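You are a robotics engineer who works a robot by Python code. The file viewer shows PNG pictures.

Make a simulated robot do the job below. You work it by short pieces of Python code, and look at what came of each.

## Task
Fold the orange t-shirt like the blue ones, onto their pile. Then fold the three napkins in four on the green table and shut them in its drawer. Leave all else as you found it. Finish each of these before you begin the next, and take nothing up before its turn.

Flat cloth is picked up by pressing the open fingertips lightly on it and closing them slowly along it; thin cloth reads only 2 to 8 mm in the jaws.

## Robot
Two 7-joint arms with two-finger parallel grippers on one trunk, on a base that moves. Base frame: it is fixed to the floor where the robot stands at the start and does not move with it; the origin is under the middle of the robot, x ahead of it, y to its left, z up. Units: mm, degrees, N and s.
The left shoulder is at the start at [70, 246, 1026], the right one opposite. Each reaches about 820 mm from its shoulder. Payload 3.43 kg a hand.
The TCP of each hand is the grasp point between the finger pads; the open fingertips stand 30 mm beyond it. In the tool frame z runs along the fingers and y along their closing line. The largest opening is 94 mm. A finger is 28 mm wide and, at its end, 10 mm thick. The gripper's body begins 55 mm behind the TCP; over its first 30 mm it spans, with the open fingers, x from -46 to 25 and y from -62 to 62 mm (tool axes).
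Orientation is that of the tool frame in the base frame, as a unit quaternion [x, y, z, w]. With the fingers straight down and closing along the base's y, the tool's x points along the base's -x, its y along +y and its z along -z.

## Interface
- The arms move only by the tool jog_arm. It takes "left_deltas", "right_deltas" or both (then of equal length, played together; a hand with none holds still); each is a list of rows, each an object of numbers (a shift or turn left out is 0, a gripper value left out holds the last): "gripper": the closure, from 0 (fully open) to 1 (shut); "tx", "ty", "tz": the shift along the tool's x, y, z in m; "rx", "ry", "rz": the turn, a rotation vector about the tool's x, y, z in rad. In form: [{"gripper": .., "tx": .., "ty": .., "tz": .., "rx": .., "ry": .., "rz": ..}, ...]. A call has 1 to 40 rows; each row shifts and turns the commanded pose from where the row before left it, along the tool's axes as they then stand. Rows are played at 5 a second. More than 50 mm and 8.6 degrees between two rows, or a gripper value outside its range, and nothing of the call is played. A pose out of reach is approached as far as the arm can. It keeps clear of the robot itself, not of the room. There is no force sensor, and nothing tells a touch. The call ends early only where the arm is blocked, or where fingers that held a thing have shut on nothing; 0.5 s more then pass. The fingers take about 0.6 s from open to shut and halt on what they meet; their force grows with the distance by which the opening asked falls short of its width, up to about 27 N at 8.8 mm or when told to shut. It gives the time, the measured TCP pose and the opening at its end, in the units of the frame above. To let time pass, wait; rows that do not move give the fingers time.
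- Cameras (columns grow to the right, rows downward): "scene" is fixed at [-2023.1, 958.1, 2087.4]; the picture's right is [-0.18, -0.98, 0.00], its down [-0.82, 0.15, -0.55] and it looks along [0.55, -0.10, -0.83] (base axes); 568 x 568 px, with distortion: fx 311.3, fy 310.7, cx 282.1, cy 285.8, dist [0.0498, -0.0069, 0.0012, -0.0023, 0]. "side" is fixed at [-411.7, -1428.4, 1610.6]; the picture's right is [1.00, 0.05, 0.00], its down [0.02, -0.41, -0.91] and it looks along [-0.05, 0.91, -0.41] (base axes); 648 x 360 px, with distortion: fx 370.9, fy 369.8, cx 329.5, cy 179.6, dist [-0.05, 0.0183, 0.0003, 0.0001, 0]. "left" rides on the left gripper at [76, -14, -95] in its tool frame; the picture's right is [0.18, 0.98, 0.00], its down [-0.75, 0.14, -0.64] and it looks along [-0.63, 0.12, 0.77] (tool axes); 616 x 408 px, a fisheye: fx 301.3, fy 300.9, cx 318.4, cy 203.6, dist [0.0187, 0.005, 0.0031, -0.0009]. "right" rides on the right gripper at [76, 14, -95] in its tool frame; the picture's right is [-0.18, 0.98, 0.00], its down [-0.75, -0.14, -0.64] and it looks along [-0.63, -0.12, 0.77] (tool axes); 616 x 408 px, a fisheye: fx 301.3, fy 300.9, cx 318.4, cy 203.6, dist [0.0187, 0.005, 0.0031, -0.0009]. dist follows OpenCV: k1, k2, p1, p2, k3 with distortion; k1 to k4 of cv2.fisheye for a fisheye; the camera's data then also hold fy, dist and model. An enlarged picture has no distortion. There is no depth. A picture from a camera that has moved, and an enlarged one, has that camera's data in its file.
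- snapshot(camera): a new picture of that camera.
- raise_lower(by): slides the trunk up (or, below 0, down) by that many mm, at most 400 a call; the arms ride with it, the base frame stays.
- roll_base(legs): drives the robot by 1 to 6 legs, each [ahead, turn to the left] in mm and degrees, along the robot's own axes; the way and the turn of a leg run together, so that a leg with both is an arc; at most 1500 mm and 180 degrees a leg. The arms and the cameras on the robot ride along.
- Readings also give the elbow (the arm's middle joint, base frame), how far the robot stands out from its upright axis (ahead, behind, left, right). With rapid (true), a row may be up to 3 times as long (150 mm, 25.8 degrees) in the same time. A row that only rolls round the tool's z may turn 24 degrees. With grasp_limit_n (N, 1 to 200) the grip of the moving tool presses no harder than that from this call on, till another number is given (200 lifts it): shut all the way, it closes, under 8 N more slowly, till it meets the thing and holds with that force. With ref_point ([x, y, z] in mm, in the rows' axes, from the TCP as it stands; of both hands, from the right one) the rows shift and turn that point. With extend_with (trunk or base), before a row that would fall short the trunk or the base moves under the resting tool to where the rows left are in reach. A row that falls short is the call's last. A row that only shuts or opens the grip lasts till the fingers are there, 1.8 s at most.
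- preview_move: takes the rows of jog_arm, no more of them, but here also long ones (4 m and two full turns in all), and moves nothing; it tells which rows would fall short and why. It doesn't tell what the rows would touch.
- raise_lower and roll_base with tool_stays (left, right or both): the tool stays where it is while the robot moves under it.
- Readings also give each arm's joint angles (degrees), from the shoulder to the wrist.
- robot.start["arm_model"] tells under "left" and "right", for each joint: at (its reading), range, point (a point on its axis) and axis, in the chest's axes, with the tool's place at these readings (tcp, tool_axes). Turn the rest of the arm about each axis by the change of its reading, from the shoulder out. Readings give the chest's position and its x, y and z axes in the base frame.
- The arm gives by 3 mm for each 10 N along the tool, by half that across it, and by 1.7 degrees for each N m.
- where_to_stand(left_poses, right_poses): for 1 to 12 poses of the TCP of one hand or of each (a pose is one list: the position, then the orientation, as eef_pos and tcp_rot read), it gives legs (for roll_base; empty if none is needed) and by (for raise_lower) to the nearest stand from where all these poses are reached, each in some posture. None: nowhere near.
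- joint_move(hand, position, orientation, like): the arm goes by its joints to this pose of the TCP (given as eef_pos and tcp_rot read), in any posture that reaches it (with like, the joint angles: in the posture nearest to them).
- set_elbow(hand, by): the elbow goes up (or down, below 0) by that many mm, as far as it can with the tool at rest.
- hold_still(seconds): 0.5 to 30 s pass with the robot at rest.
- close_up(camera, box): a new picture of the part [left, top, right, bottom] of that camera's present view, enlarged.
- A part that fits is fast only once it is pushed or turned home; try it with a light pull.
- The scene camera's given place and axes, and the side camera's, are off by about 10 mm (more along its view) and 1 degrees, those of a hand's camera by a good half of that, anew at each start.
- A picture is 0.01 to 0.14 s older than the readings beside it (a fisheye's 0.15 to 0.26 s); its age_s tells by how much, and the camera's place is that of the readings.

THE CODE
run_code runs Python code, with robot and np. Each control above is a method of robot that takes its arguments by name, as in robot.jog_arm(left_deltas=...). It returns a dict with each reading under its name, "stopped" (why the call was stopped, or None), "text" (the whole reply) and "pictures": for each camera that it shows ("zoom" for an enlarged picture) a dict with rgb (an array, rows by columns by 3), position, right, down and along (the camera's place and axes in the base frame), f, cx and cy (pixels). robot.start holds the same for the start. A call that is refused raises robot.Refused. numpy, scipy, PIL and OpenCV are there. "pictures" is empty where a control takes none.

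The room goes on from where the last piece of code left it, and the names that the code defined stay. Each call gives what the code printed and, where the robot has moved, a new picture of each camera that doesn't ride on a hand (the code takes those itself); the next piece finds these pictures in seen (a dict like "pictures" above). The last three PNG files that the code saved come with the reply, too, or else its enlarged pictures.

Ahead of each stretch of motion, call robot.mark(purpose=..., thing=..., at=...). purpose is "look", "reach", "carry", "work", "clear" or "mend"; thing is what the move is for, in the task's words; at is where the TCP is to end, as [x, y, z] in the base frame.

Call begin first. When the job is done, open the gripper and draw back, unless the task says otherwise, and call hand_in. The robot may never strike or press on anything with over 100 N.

Request:
begin()

```text
The code runs in /workdir/runs/start0.
time: 0.0
left_eef_pos: [413.9, 361.2, 917.3]
left_tcp_rot: [0.0, 1.0, 0.0, 0.0]
left_gripper_width: 94.1
left_joint angles: [165.7, -4.1, -21.9, 118.6, 27.3, -58.5, -12.4]
left_elbow: [168.0, 237.0, 1300.0]
right_eef_pos: [355.4, -44.7, 912.1]
right_tcp_rot: [-0.001, 1.0, 0.0, 0.0]
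right_gripper_width: 94.1
right_joint angles: [162.4, 5.6, 40.9, 121.8, -4.8, -58.4, 67.7]
right_elbow: [179.0, -255.0, 1296.0]
trunk travel left (down, up): [-606.0, 234.0]
robot x, y, heading: [-0.2, 1.1, -0.2]
stands out: [470.0, 270.0, 420.0, 330.0]
chest position: [0.1, 0.1, 1026.1]
chest axes: [[1.0, 0.0, -0.0001], [0.0, 1.0, -0.0001], [0.0001, 0.0001, 1.0]]
at 0 s; pictures: scene, side
```

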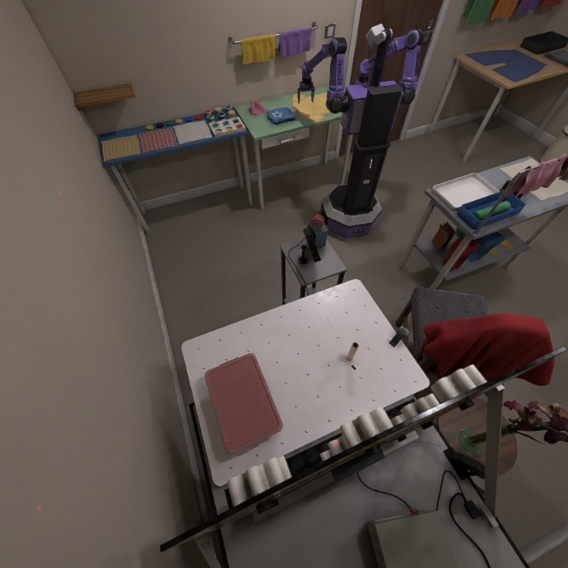

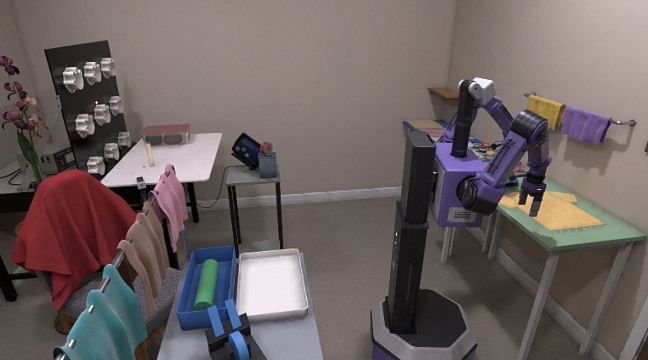

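```python
from PIL import Image
import cv2, json
print({k:(v if k not in('pictures',) else list(v)) for k,v in robot.start.items()})
def sv(p,n,s=1):
    im=Image.fromarray(p['rgb'])
    if s!=1: im=im.resize((int(im.width*s),int(im.height*s)),Image.LANCZOS)
    im.save(n+'.png')
r=robot.close_up(camera='scene',box=[225,70,365,170]); z1=r['pictures']['zoom']; sv(z1,'z1')
print({k:v for k,v in z1.items() if k!='rgb'}, z1['rgb'].shape)
L=robot.snapshot(camera='left')['pictures']['left']; sv(L,'L',2)
R=robot.snapshot(camera='right')['pictures']['right']; sv(R,'R',2)
print({k:v for k,v in L.items() if k!='rgb'})
```

```text
{'stopped': None, 'text': 'time: 0.0\nleft_eef_pos: [413.9, 361.2, 917.3]\nleft_tcp_rot: [0.0, 1.0, 0.0, 0.0]\nleft_gripper_width: 94.1\nleft_joint angles: [165.7, -4.1, -21.9, 118.6, 27.3, -58.5, -12.4]\nleft_elbow: [168.0, 237.0, 1300.0]\nright_eef_pos: [355.4, -44.7, 912.1]\nright_tcp_rot: [-0.001, 1.0, 0.0, 0.0]\nright_gripper_width: 94.1\nright_joint angles: [162.4, 5.6, 40.9, 121.8, -4.8, -58.4, 67.7]\nright_elbow: [179.0, -255.0, 1296.0]\ntrunk travel left (down, up): [-606.0, 234.0]\nrobot x, y, heading: [-0.2, 1.1, -0.2]\nstands out: [470.0, 270.0, 420.0, 330.0]\nchest position: [0.1, 0.1, 1026.1]\nchest axes: [[1.0, 0.0, -0.0001], [0.0, 1.0, -0.0001], [0.0001, 0.0001, 1.0]]', 'time': 0.0, 'left_eef_pos': [413.9, 361.2, 917.3], 'left_tcp_rot': [0.0, 1.0, 0.0, 0.0], 'left_gripper_width': 94.1, 'left_joint angles': [165.7, -4.1, -21.9, 118.6, 27.3, -58.5, -12.4], 'left_elbow': [168.0, 237.0, 1300.0], 'right_eef_pos': [355.4, -44.7, 912.1], 'right_tcp_rot': [-0.001, 1.0, 0.0, 0.0], 'right_gripper_width': 94.1, 'right_joint angles': [162.4, 5.6, 40.9, 121.8, -4.8, -58.4, 67.7], 'right_elbow': [179.0, -255.0, 1296.0], 'trunk travel left (down, up)':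 [-606.0, 234.0], 'robot x, y, heading': [-0.2, 1.1, -0.2], 'stands out': [470.0, 270.0, 420.0, 330.0], 'chest position': [0.1, 0.1, 1026.1], 'chest axes': [[1.0, 0.0, -0.0001], [0.0, 1.0, -0.0001], [0.0001, 0.0001, 1.0]], 'pictures': ['scene', 'right', 'left', 'side'], 'arm_model': {'left': {'at': [165.66, -4.05, -21.93, 118.62, 27.33, -58.5, -12.38], 'range': [[-66.0, 170.0], [-23.0, 147.0], [-147.0, 147.0], [2.0, 144.0], [-164.0, 164.0], [-164.0, 164.0], [-172.0, 172.0]], 'point': [[69.9, 177.0, 0.1], [69.9, 246.2, 0.1], [91.3, 240.1, 84.0], [168.3, 236.8, 273.9], [259.9, 278.9, 227.4], [413.8, 360.9, 81.4], [413.7, 361.0, 26.4]], 'axis': [[0.0, -1.0, -0.0001], [-0.9689, 0.0, 0.2476], [-0.247, 0.0707, -0.9664], [-0.3456, 0.9253, 0.156], [-0.6764, -0.3609, 0.6421], [0.1862, -0.846, 0.4996], [0.0005, -0.0006, 1.0]], 'slides': [False, False, False, False, False, False, False], 'tcp': [413.7, 361.1, -108.6], 'tool_axes': [[-1.0, -0.0004, 0.0005], [-0.0004, 1.0, 0.0006], [-0.0005, 0.0006, -1.0]]}, 'right': {'at': [162.41, 5.55, 40.92, 121.8, -4.82, -58.41, 67.71], 'range': [[-66.0, 170.0], [-23.0, 147.0], [-147.0, 147.0], [2.0, 144.0], [-164.0, 164.0], [-164.0, 164.0], [-172.0, 172.0]], 'point': [[69.9, -177.2, 0.1], [69.9, -246.4, 0.1], [96.0, -254.8, 82.5], [178.9, -255.1, 269.8], [248.3, -182.5, 222.3], [355.2, -44.9, 76.1], [355.2, -44.9, 21.1]], 'axis': [[0.0, -1.0, -0.0001], [0.9533, 0.0, -0.3021], [0.3007, -0.0968, 0.9488], [-0.6023, 0.752, 0.2676], [0.47, 0.6051, -0.6426], [0.8018, -0.3272, -0.5001], [0.0002, 0.0003, -1.0]], 'slides': [False, False, False, False, False, False, False], 'tcp': [355.3, -44.9, -113.9], 'tool_axes': [[-1.0, -0.0013, -0.0002], [-0.0013, 1.0, 0.0003], [0.0002, 0.0003, -1.0]]}}}
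{'position': array([-2023.1,   958.1,  2087.4]), 'right': array([-0.1788, -0.9839,  0.    ]), 'down': array([-0.8189,  0.1489, -0.5543]), 'along': array([ 0.5453, -0.0991, -0.8323]), 'f': 1273.1, 'cx': 230.8, 'cy': 953.3, 'age_s': 0.089} (568, 568, 3)
{'position': array([ 338.3,  347.1, 1011.9]), 'right': array([-0.184 ,  0.9829,  0.0019]), 'down': array([0.7543, 0.1401, 0.6414]), 'along': array([ 0.6302,  0.1194, -0.7672]), 'f': 301.3, 'cx': 318.4, 'cy': 203.6, 'fy': 300.9, 'dist': array([ 0.0187,  0.005 ,  0.0031, -0.0009]), 'model': 'fisheye', 'age_s': 0.183}
at 0 s; pictures: z1.png, L.png, R.png
```

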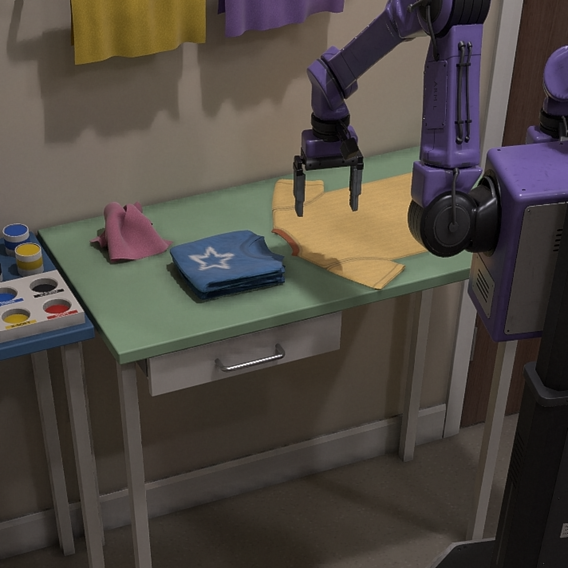

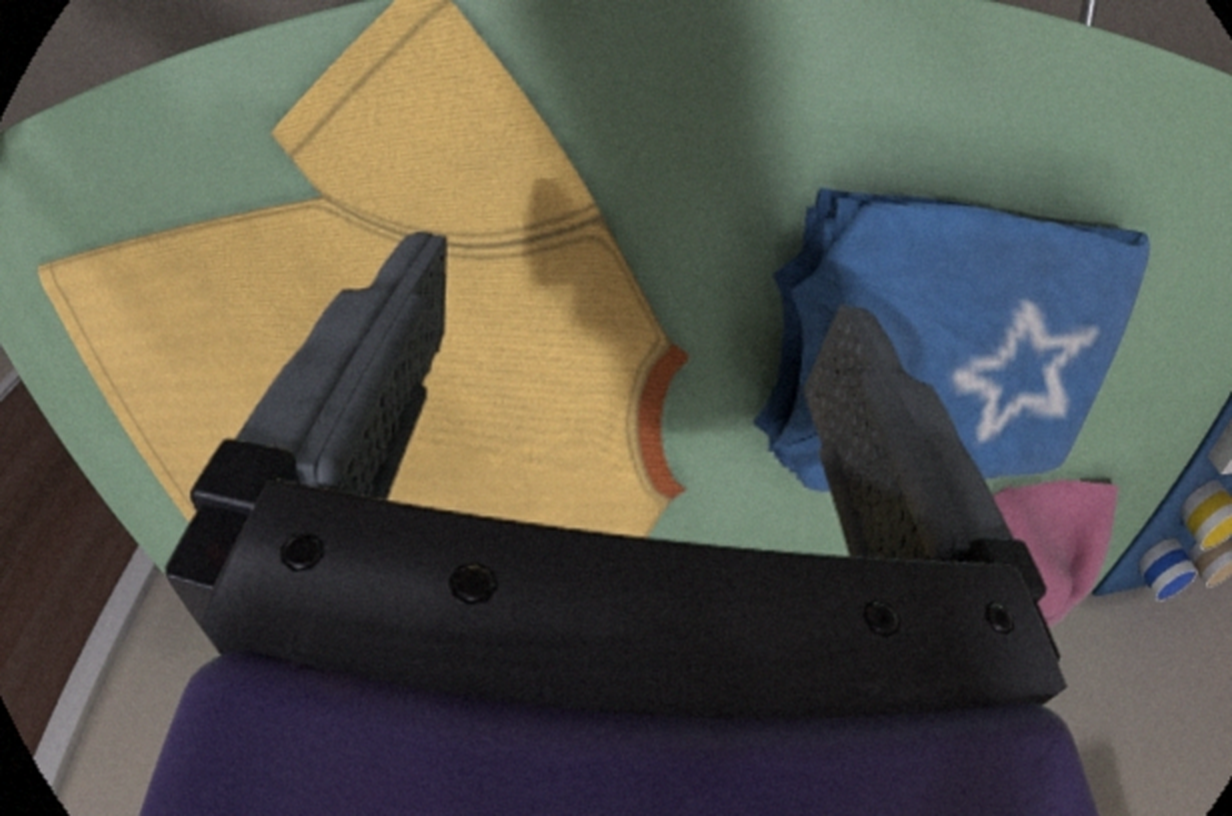

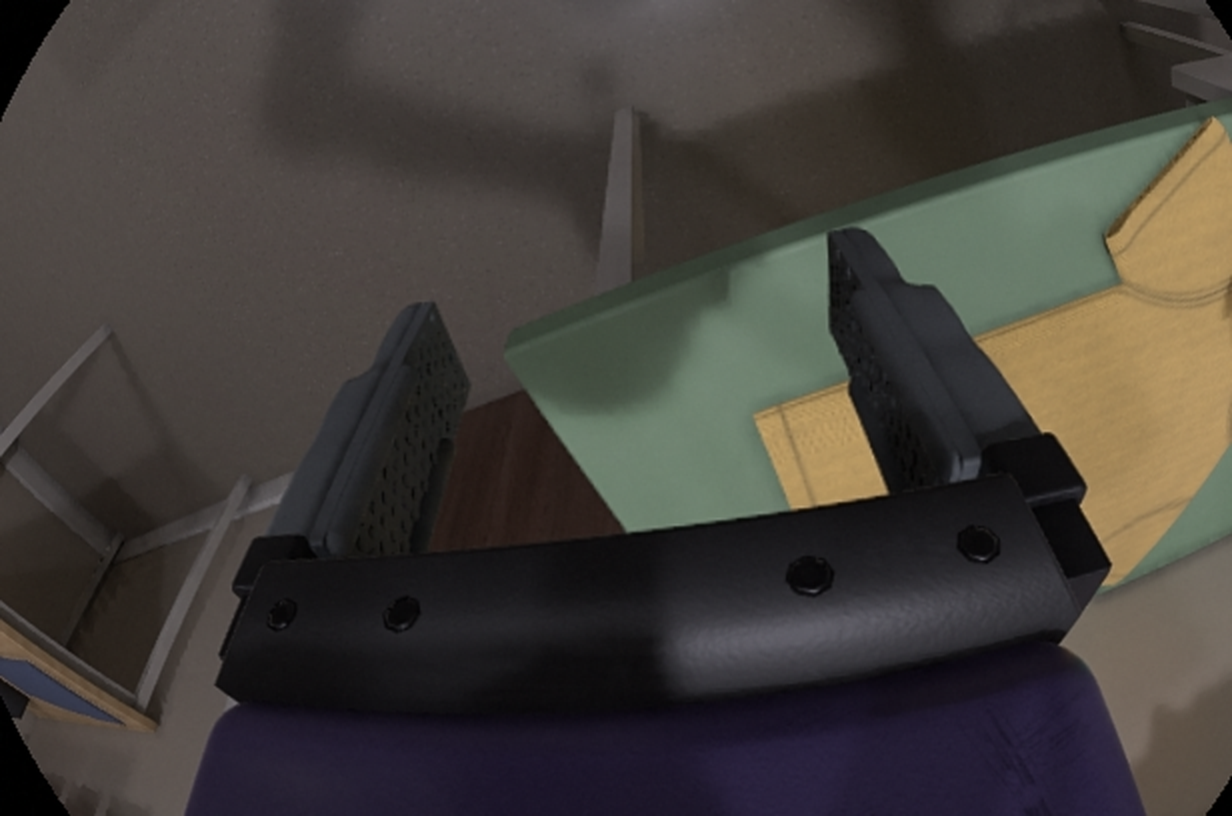

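```python
def cu(cam,box,n,s=1):
    p=robot.close_up(camera=cam,box=box)['pictures']['zoom']; sv(p,n,s); return p
z2=cu('scene',[225,15,325,115],'z2',2)
z3=cu('side',[480,80,648,260],'z3',2)
z4=cu('scene',[240,85,305,150],'z4',2)
print(z3['rgb'].shape)
```

```text
(359, 648, 3)
at 0 s; pictures: z2.png, z3.png, z4.png
```

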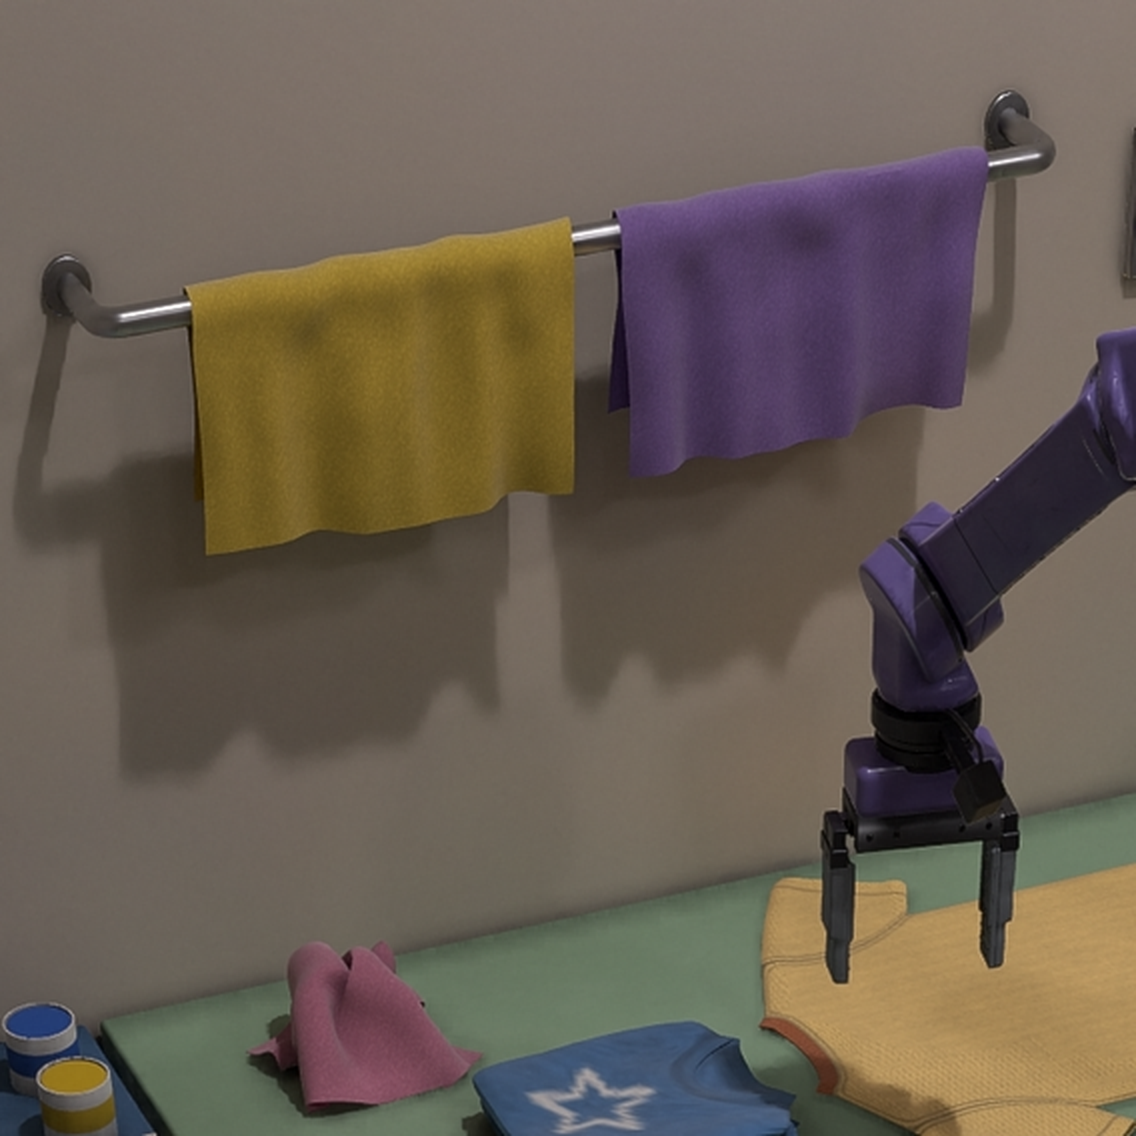

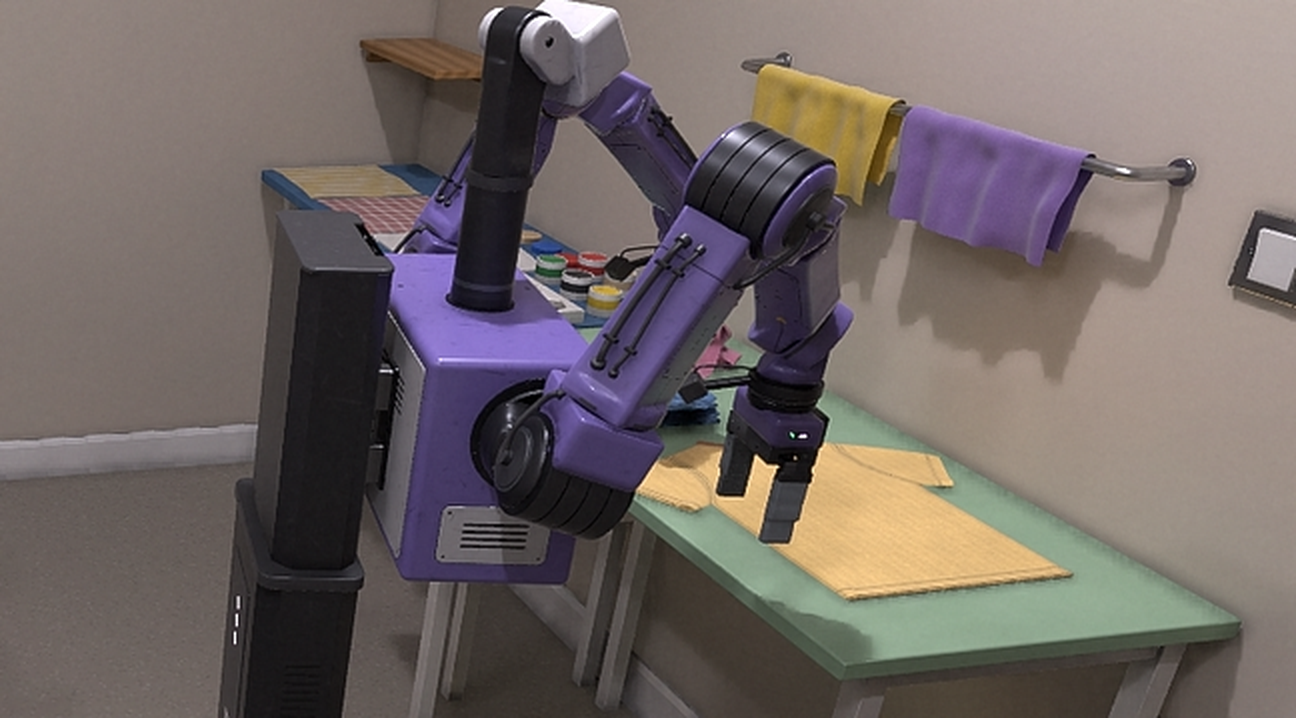

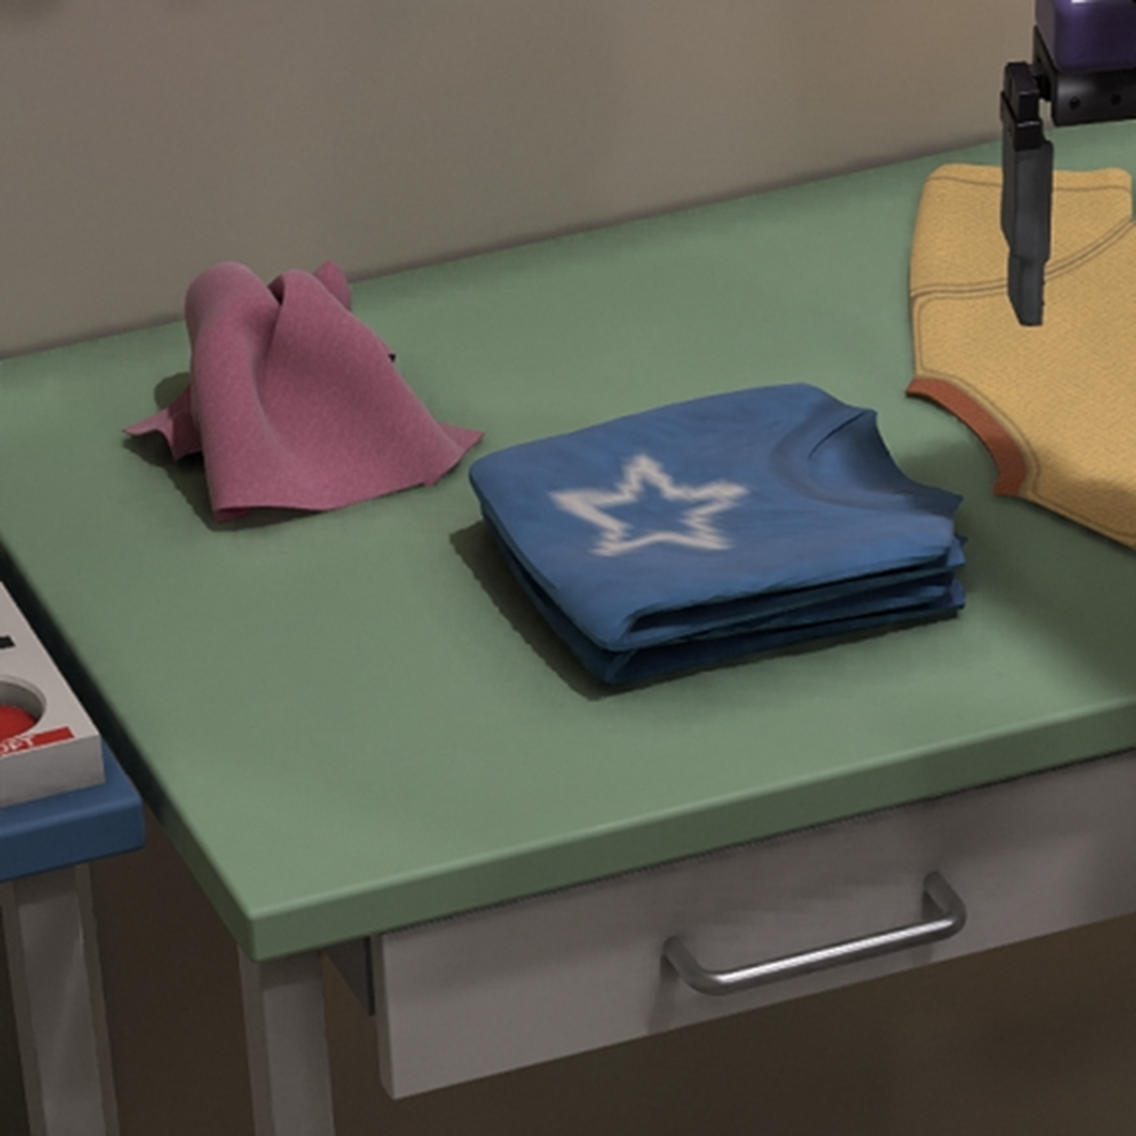

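```python
from scipy.spatial.transform import Rotation as Rot
from scipy.optimize import least_squares
def ray(p,u,v):
    fx=p['f']; fy=p.get('fy',fx)
    uv=np.array([[[u,v]]],float)
    K=np.array([[fx,0,p['cx']],[0,fy,p['cy']],[0,0,1.]])
    if 'dist' in p and p.get('model')=='fisheye':
        x,y=(u-p['cx'])/fx,(v-p['cy'])/fy
        rd=np.hypot(x,y); th=rd; k=p['dist']
        for i in range(20):
            th=rd/(1+k[0]*th**2+k[1]*th**4+k[2]*th**6+k[3]*th**8)
        s=np.sin(th)/max(rd,1e-9); c=np.array([x*s,y*s,np.cos(th)])
    elif 'dist' in p:
        x,y=cv2.undistortPoints(uv,K,np.array(p['dist'],float))[0,0]; c=np.array([x,y,1])
    else:
        c=np.array([(u-p['cx'])/fx,(v-p['cy'])/fy,1])
    d=c[0]*np.array(p['right'])+c[1]*np.array(p['down'])+c[2]*np.array(p['along'])
    return np.array(p['position'],float),d/np.linalg.norm(d)
def proj(p,P):
    P=np.asarray(P,float); d=P-np.array(p['position'])
    X=d@np.array(p['right']);Y=d@np.array(p['down']);Z=d@np.array(p['along'])
    fx=p['f']; fy=p.get('fy',fx)
    if p.get('model')=='fisheye':
        r=np.hypot(X,Y); th=np.arctan2(r,Z); k=p['dist']
        td=th*(1+k[0]*th**2+k[1]*th**4+k[2]*th**6+k[3]*th**8); s=td/np.maximum(r,1e-9)
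        x,y=X*s,Y*s
    else:
        x,y=X/Z,Y/Z
        if 'dist' in p:
            k1,k2,p1,p2,k3=p['dist']; r2=x*x+y*y; f=1+k1*r2+k2*r2**2+k3*r2**3
            x,y=x*f+2*p1*x*y+p2*(r2+2*x*x), y*f+p1*(r2+2*y*y)+2*p2*x*y
    return np.stack([fx*x+p['cx'],fy*y+p['cy']],-1)
def onz(p,u,v,z):
    o,d=ray(p,u,v); return o+d*(z-o[2])/d[2]
def onx(p,u,v,x):
    o,d=ray(p,u,v); return o+d*(x-o[0])/d[0]
def tri(*obs):
    A=np.zeros((3,3));b=np.zeros(3);rs=[ray(*o) for o in obs]
    for o,d in rs:
        M=np.eye(3)-np.outer(d,d);A+=M;b+=M@o
    P=np.linalg.solve(A,b)
    return P.round(1),[round(float(np.linalg.norm(np.cross(P-o,d))),1) for o,d in rs]
np.set_printoptions(suppress=True,precision=1,linewidth=160)
# hem near corner of the shirt: L (40,270)/2, R (754,414)/2, side z3 (845,600)/2
print('hem near',tri((L,20,135),(R,377,207)),tri((L,20,135),(R,377,207),(z3,422.5,300)))
print('sleeve low',tri((L,136.5,66),(R,553,118)))
print('armpit',tri((L,162,99),(R,560,143)))
print('table corner',tri((R,253,175),(z3,422,333)))
z5=cu('scene',[243,92,273,122],'z5',2)
z6=cu('left',[360,70,600,320],'z6',2)
z7=cu('scene',[262,100,302,130],'z7',2)
```

```text
hem near (array([501.4,  -6.7, 759.2]), [1.4, 1.4]) (array([497. ,  -5.9, 756.4]), [6.7, 3.8, 10.5])
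sleeve low (array([413.5, 194.7, 760.6]), [1.3, 1.3])
armpit (array([447.3, 218. , 757.1]), [0.5, 0.5])
table corner (array([ 434. , -128.9,  747.7]), [6.1, 6.1])
at 0 s; pictures: z5.png, z6.png, z7.png
```

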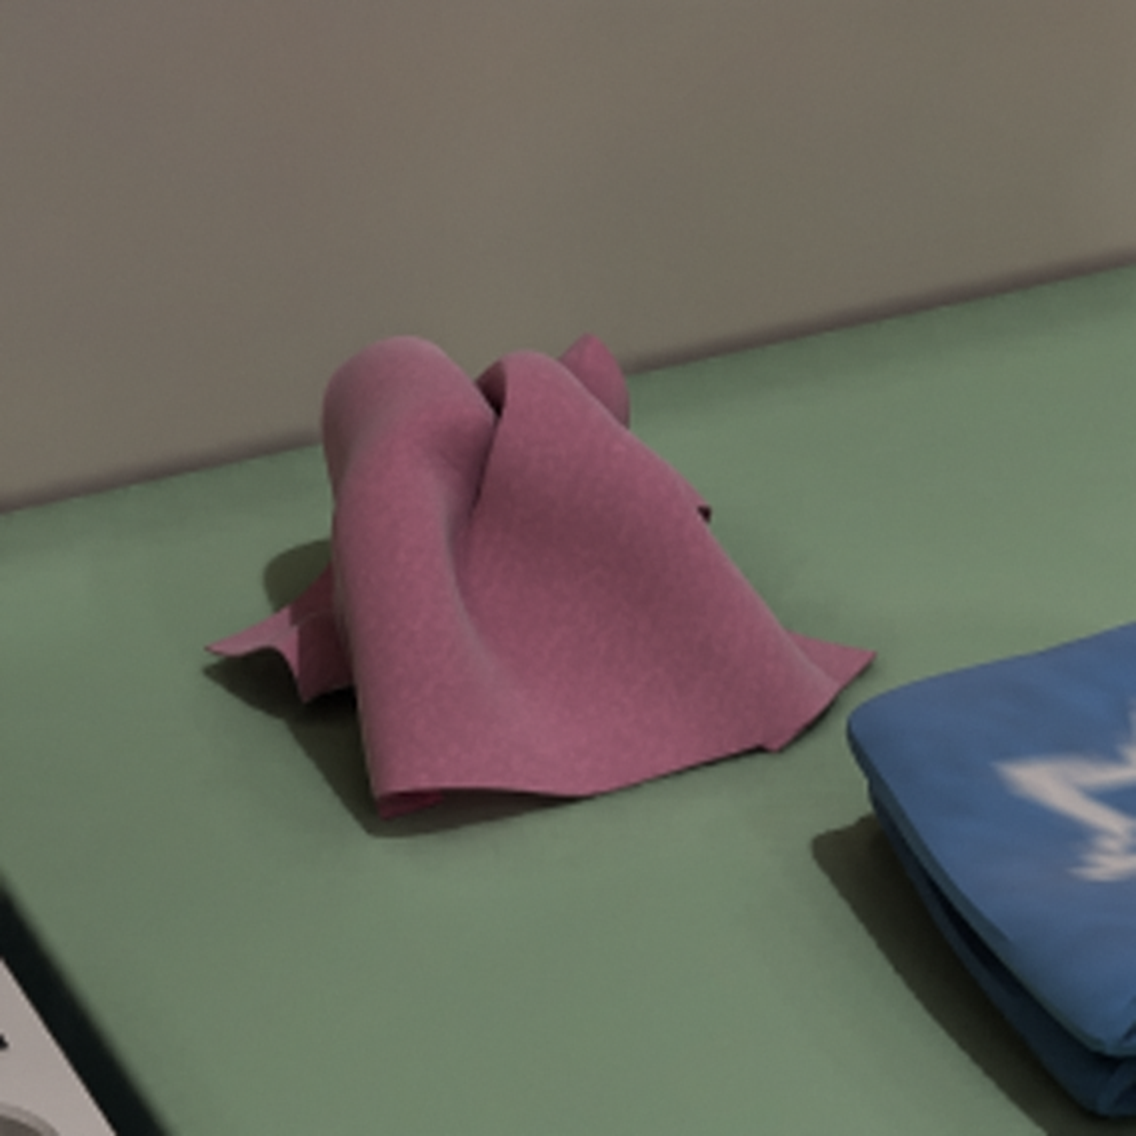

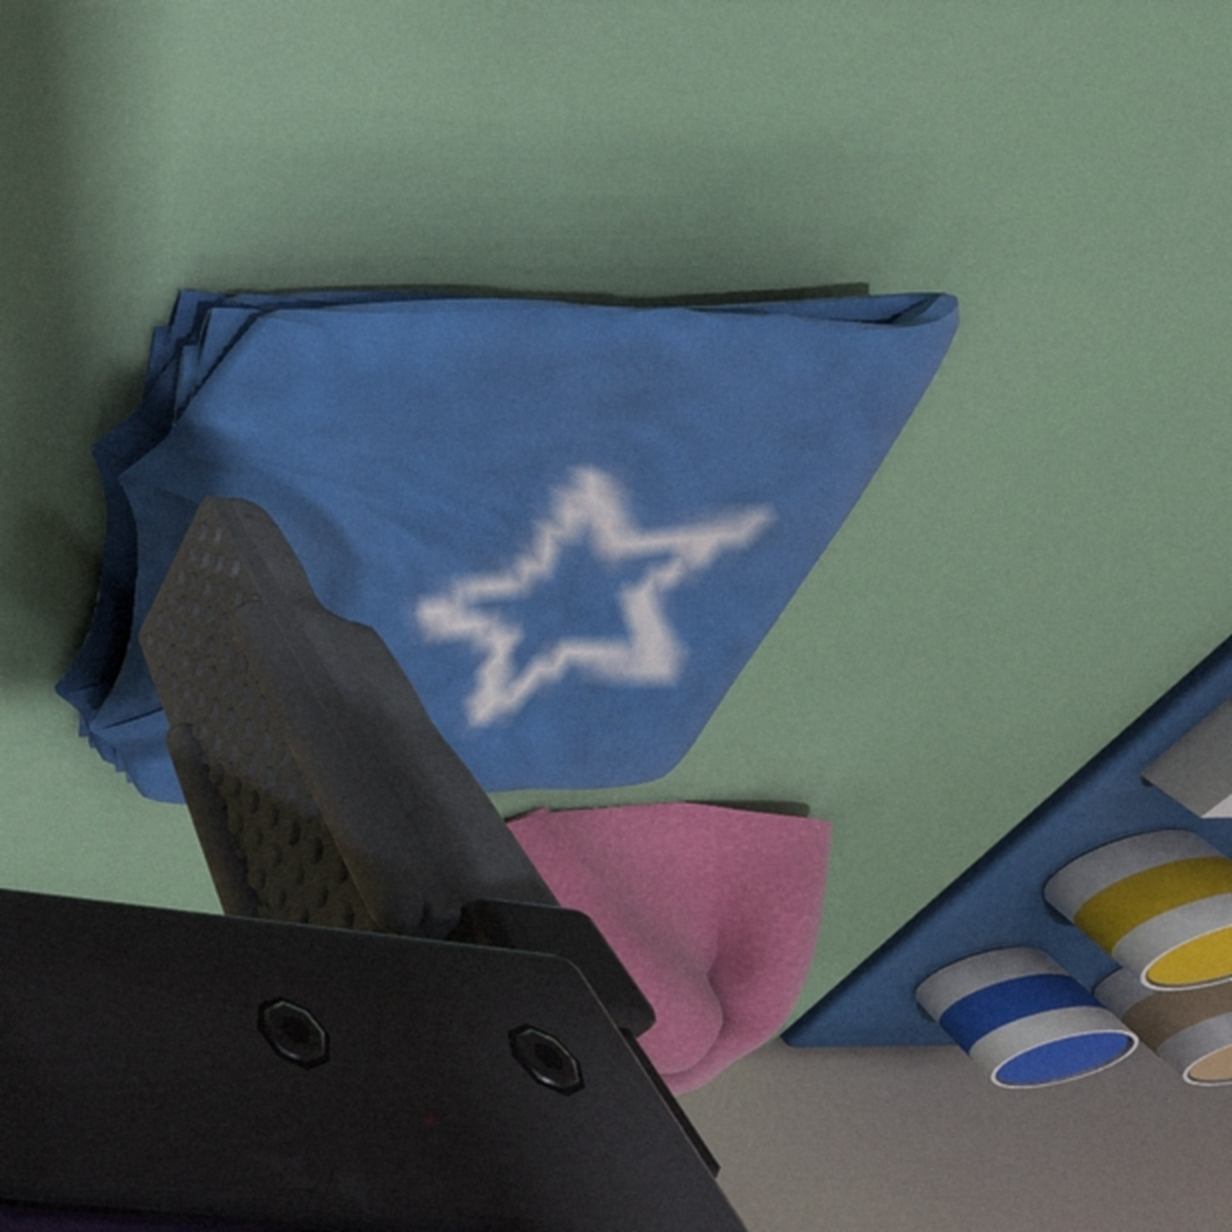

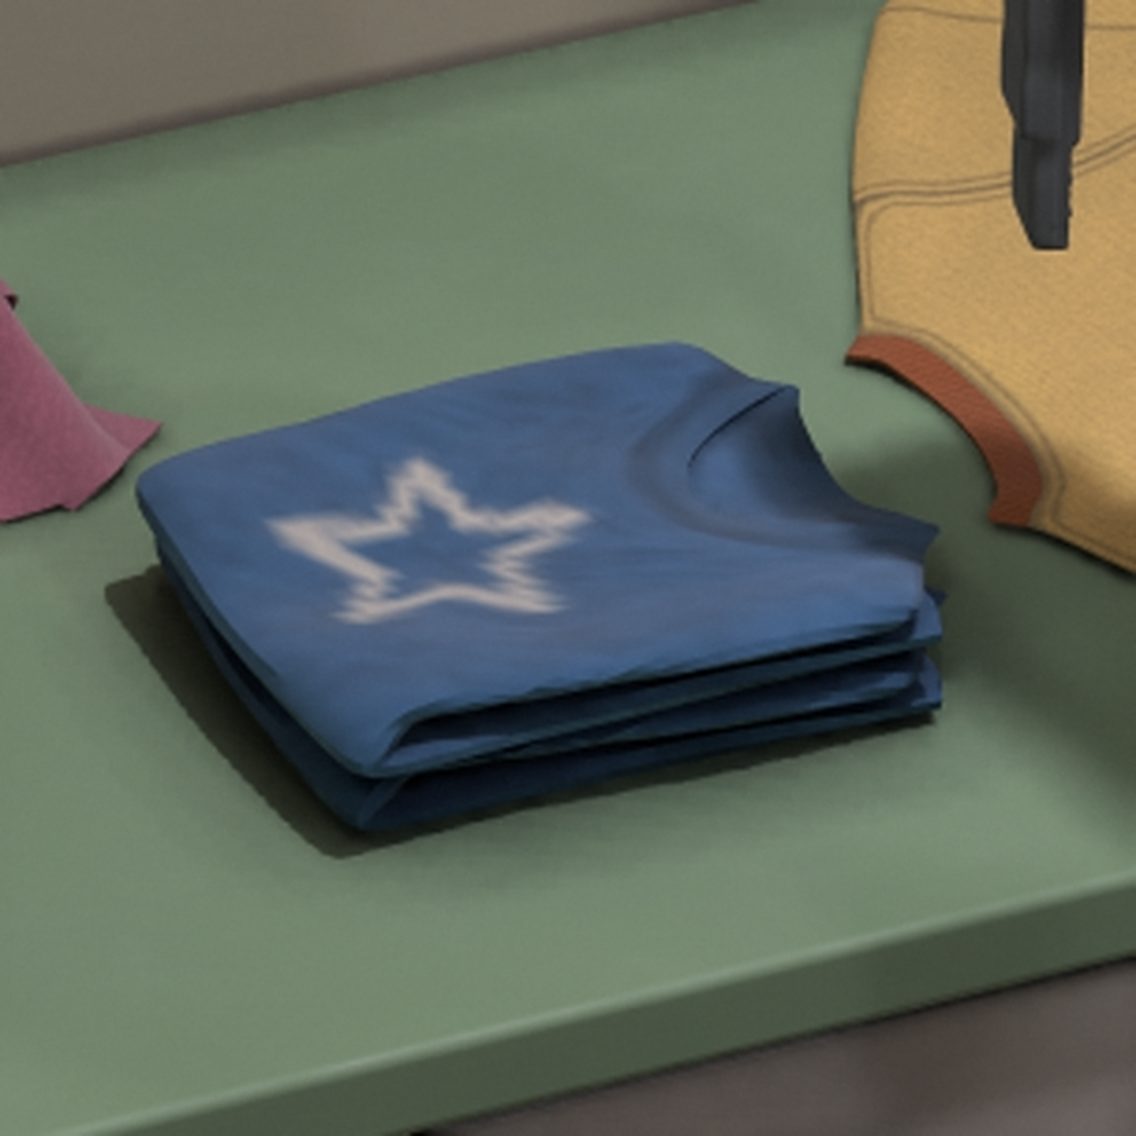

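```python
from PIL import ImageDraw
def top(p,z=757,xr=(300,950),yr=(-200,1050),s=1.0,grid=50,name=None):
    # picture: up = +x, left = +y
    xs=np.arange(xr[1],xr[0],-1/s); ys=np.arange(yr[1],yr[0],-1/s)
    X,Y=np.meshgrid(xs,ys,indexing='ij'); P=np.stack([X,Y,np.full_like(X,z)],-1)
    uv=proj(p,P).astype(np.float32)
    im=cv2.remap(p['rgb'],uv[...,0],uv[...,1],cv2.INTER_CUBIC)
    ok=((P-np.array(p['position']))@np.array(p['along']))>0
    im[~ok]=0
    im=Image.fromarray(im).convert('RGBA'); ov=Image.new('RGBA',im.size,(0,0,0,0)); d=ImageDraw.Draw(ov)
    if grid:
        for x in range(int(np.ceil(xr[0]/grid))*grid,int(xr[1])+1,grid):
            v=(xr[1]-x)*s; d.line([(0,v),(im.width,v)],fill=(255,255,255,60)); d.text((2,v),str(x),fill=(255,255,0,255))
        for y in range(int(np.ceil(yr[0]/grid))*grid,int(yr[1])+1,grid):
            u=(yr[1]-y)*s; d.line([(u,0),(u,im.height)],fill=(255,255,255,60)); d.text((u+2,2),str(y),fill=(255,255,0,255))
    im=Image.alpha_composite(im,ov).convert('RGB')
    if name: im.save(name+'.png')
    return im
top(L,name='tL',s=1.2); top(z1,name='tS',s=1.2)
z8=cu('side',[480,170,648,260],'z8',2)
top(z8,name='tD',s=1.2)
import os
for n in ['tL','tS','tD']: Image.open(n+'.png').save(n+'.png')
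```

```text
at 0 s; pictures: tL.png, tS.png, tD.png
```

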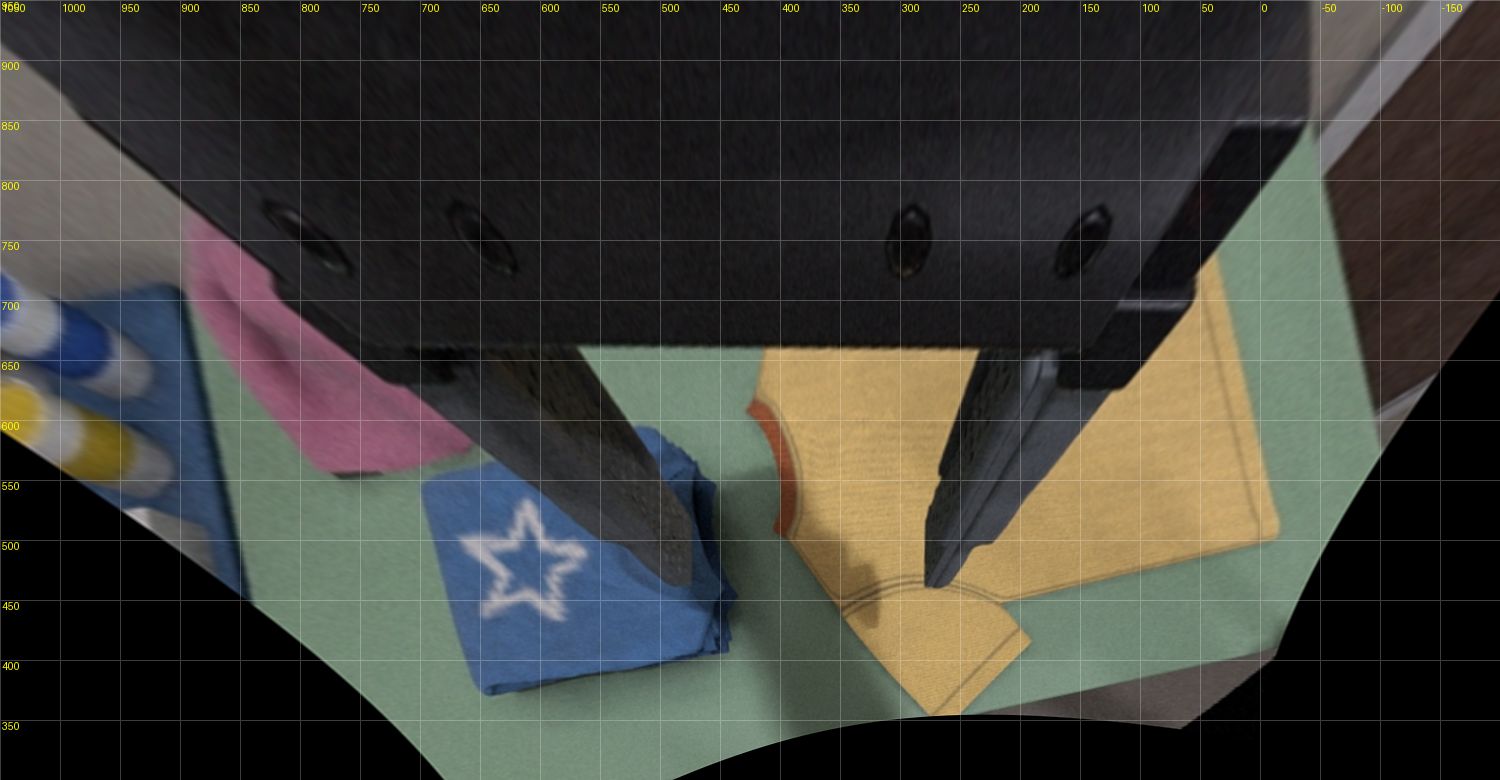

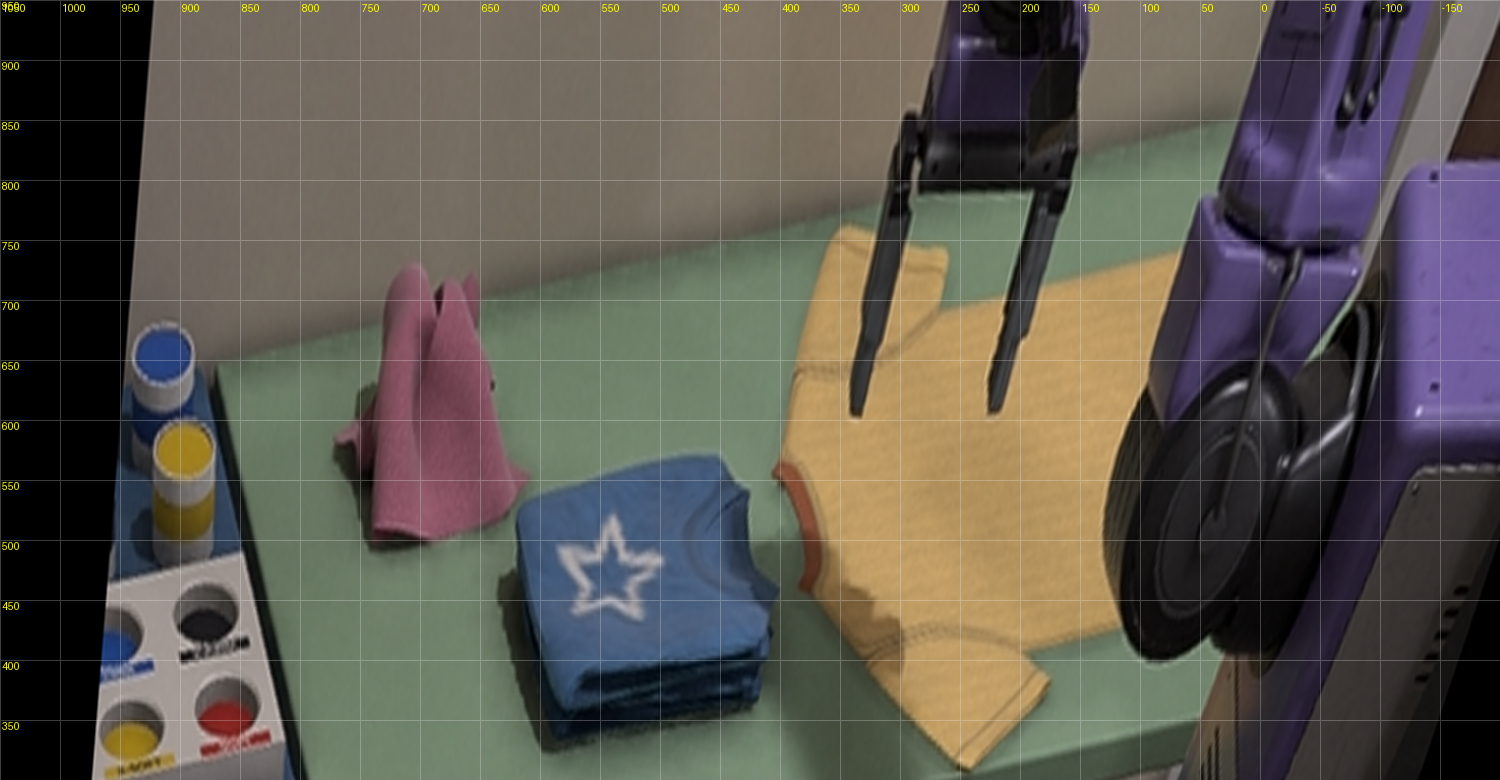

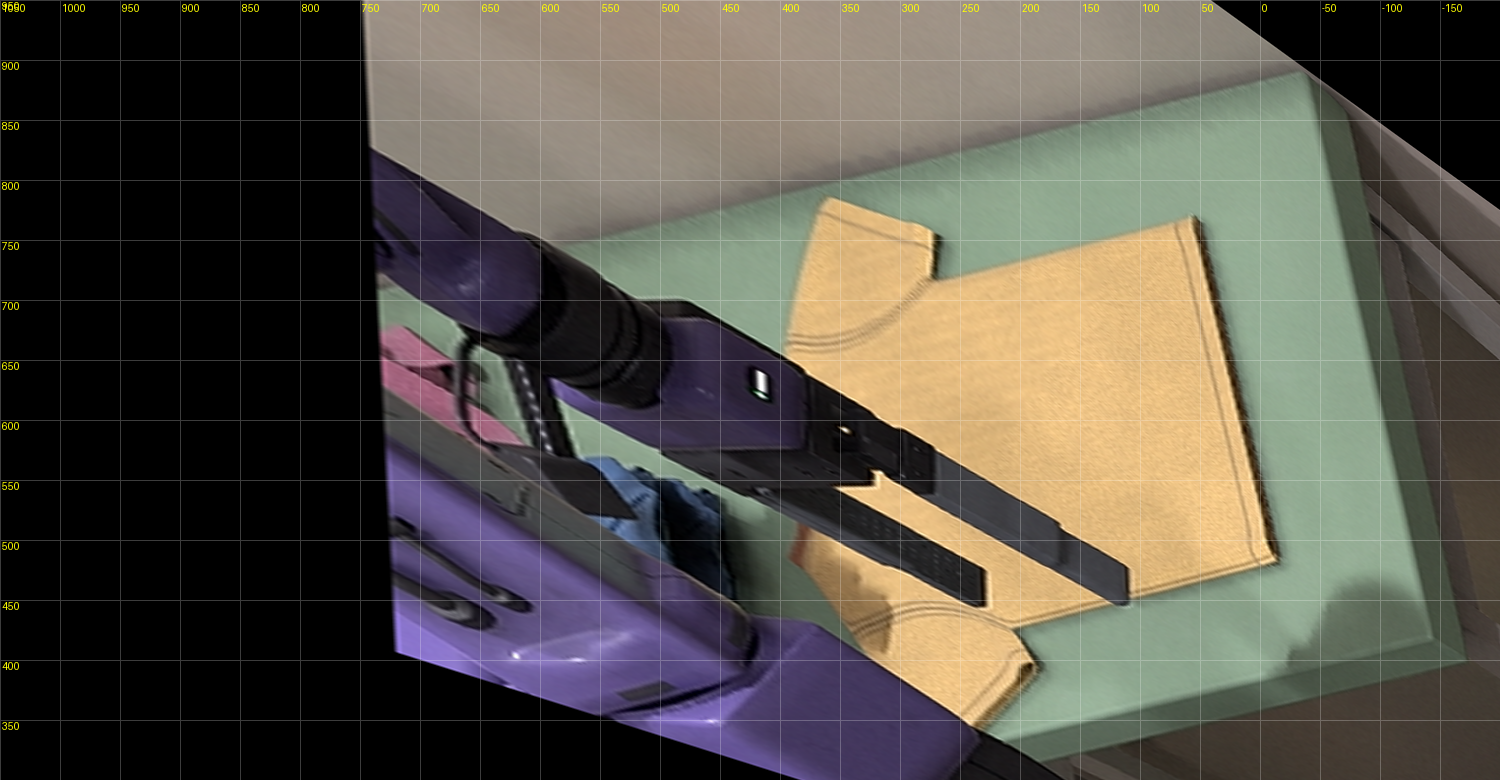

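```python
zs=cu('scene',[285,85,345,130],'zs',2)
zd=cu('side',[490,180,650,250],'zd',2)
zl=cu('left',[0,0,360,280],'zl',2)
```

```text
Traceback (most recent call last):
  File "code5", line 3, in <module>
    zd=cu('side',[490,180,650,250],'zd',2)
  File "code2", line 3, in cu
    p=robot.close_up(camera=cam,box=box)['pictures']['zoom']; sv(p,n,s); return p
      ~~~~~~~~~~~~~~^^^^^^^^^^^^^^^^^^^^
Refused: 650 is not a number from 0 to 648
at 0 s; pictures: zs.png
```

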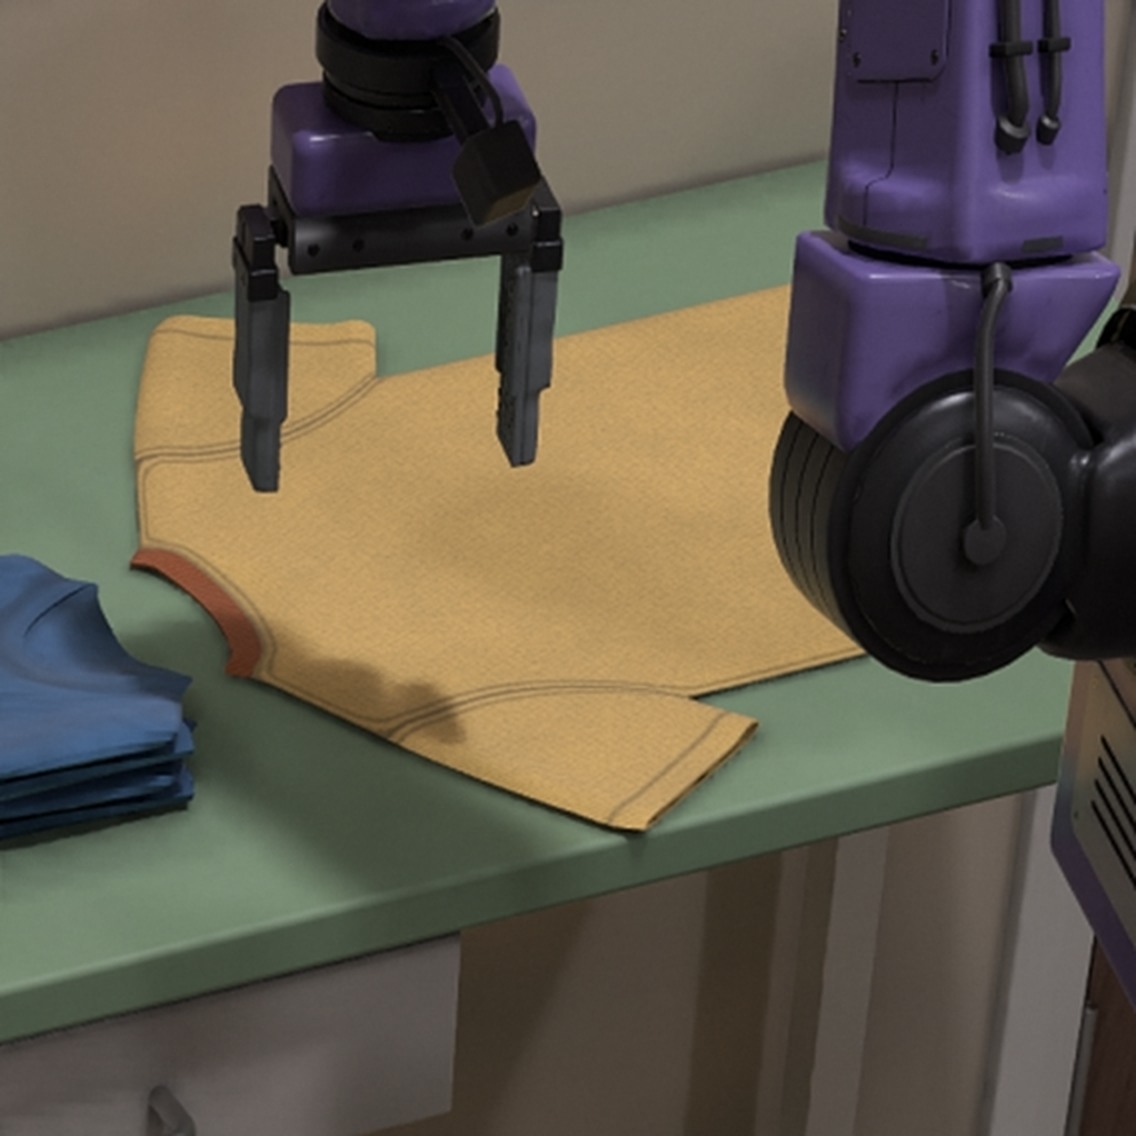

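```python
zr=cu('right',[240,30,616,310],'zr',2)
zw=cu('scene',[240,105,345,215],'zw',2)
zq=cu('side',[510,85,650,160],'zq',2)
```

```text
Traceback (most recent call last):
  File "code6", line 4, in <module>
    zq=cu('side',[510,85,650,160],'zq',2)
  File "code2", line 3, in cu
    p=robot.close_up(camera=cam,box=box)['pictures']['zoom']; sv(p,n,s); return p
      ~~~~~~~~~~~~~~^^^^^^^^^^^^^^^^^^^^
Refused: 650 is not a number from 0 to 648
at 0 s; pictures: zr.png, zw.png
```

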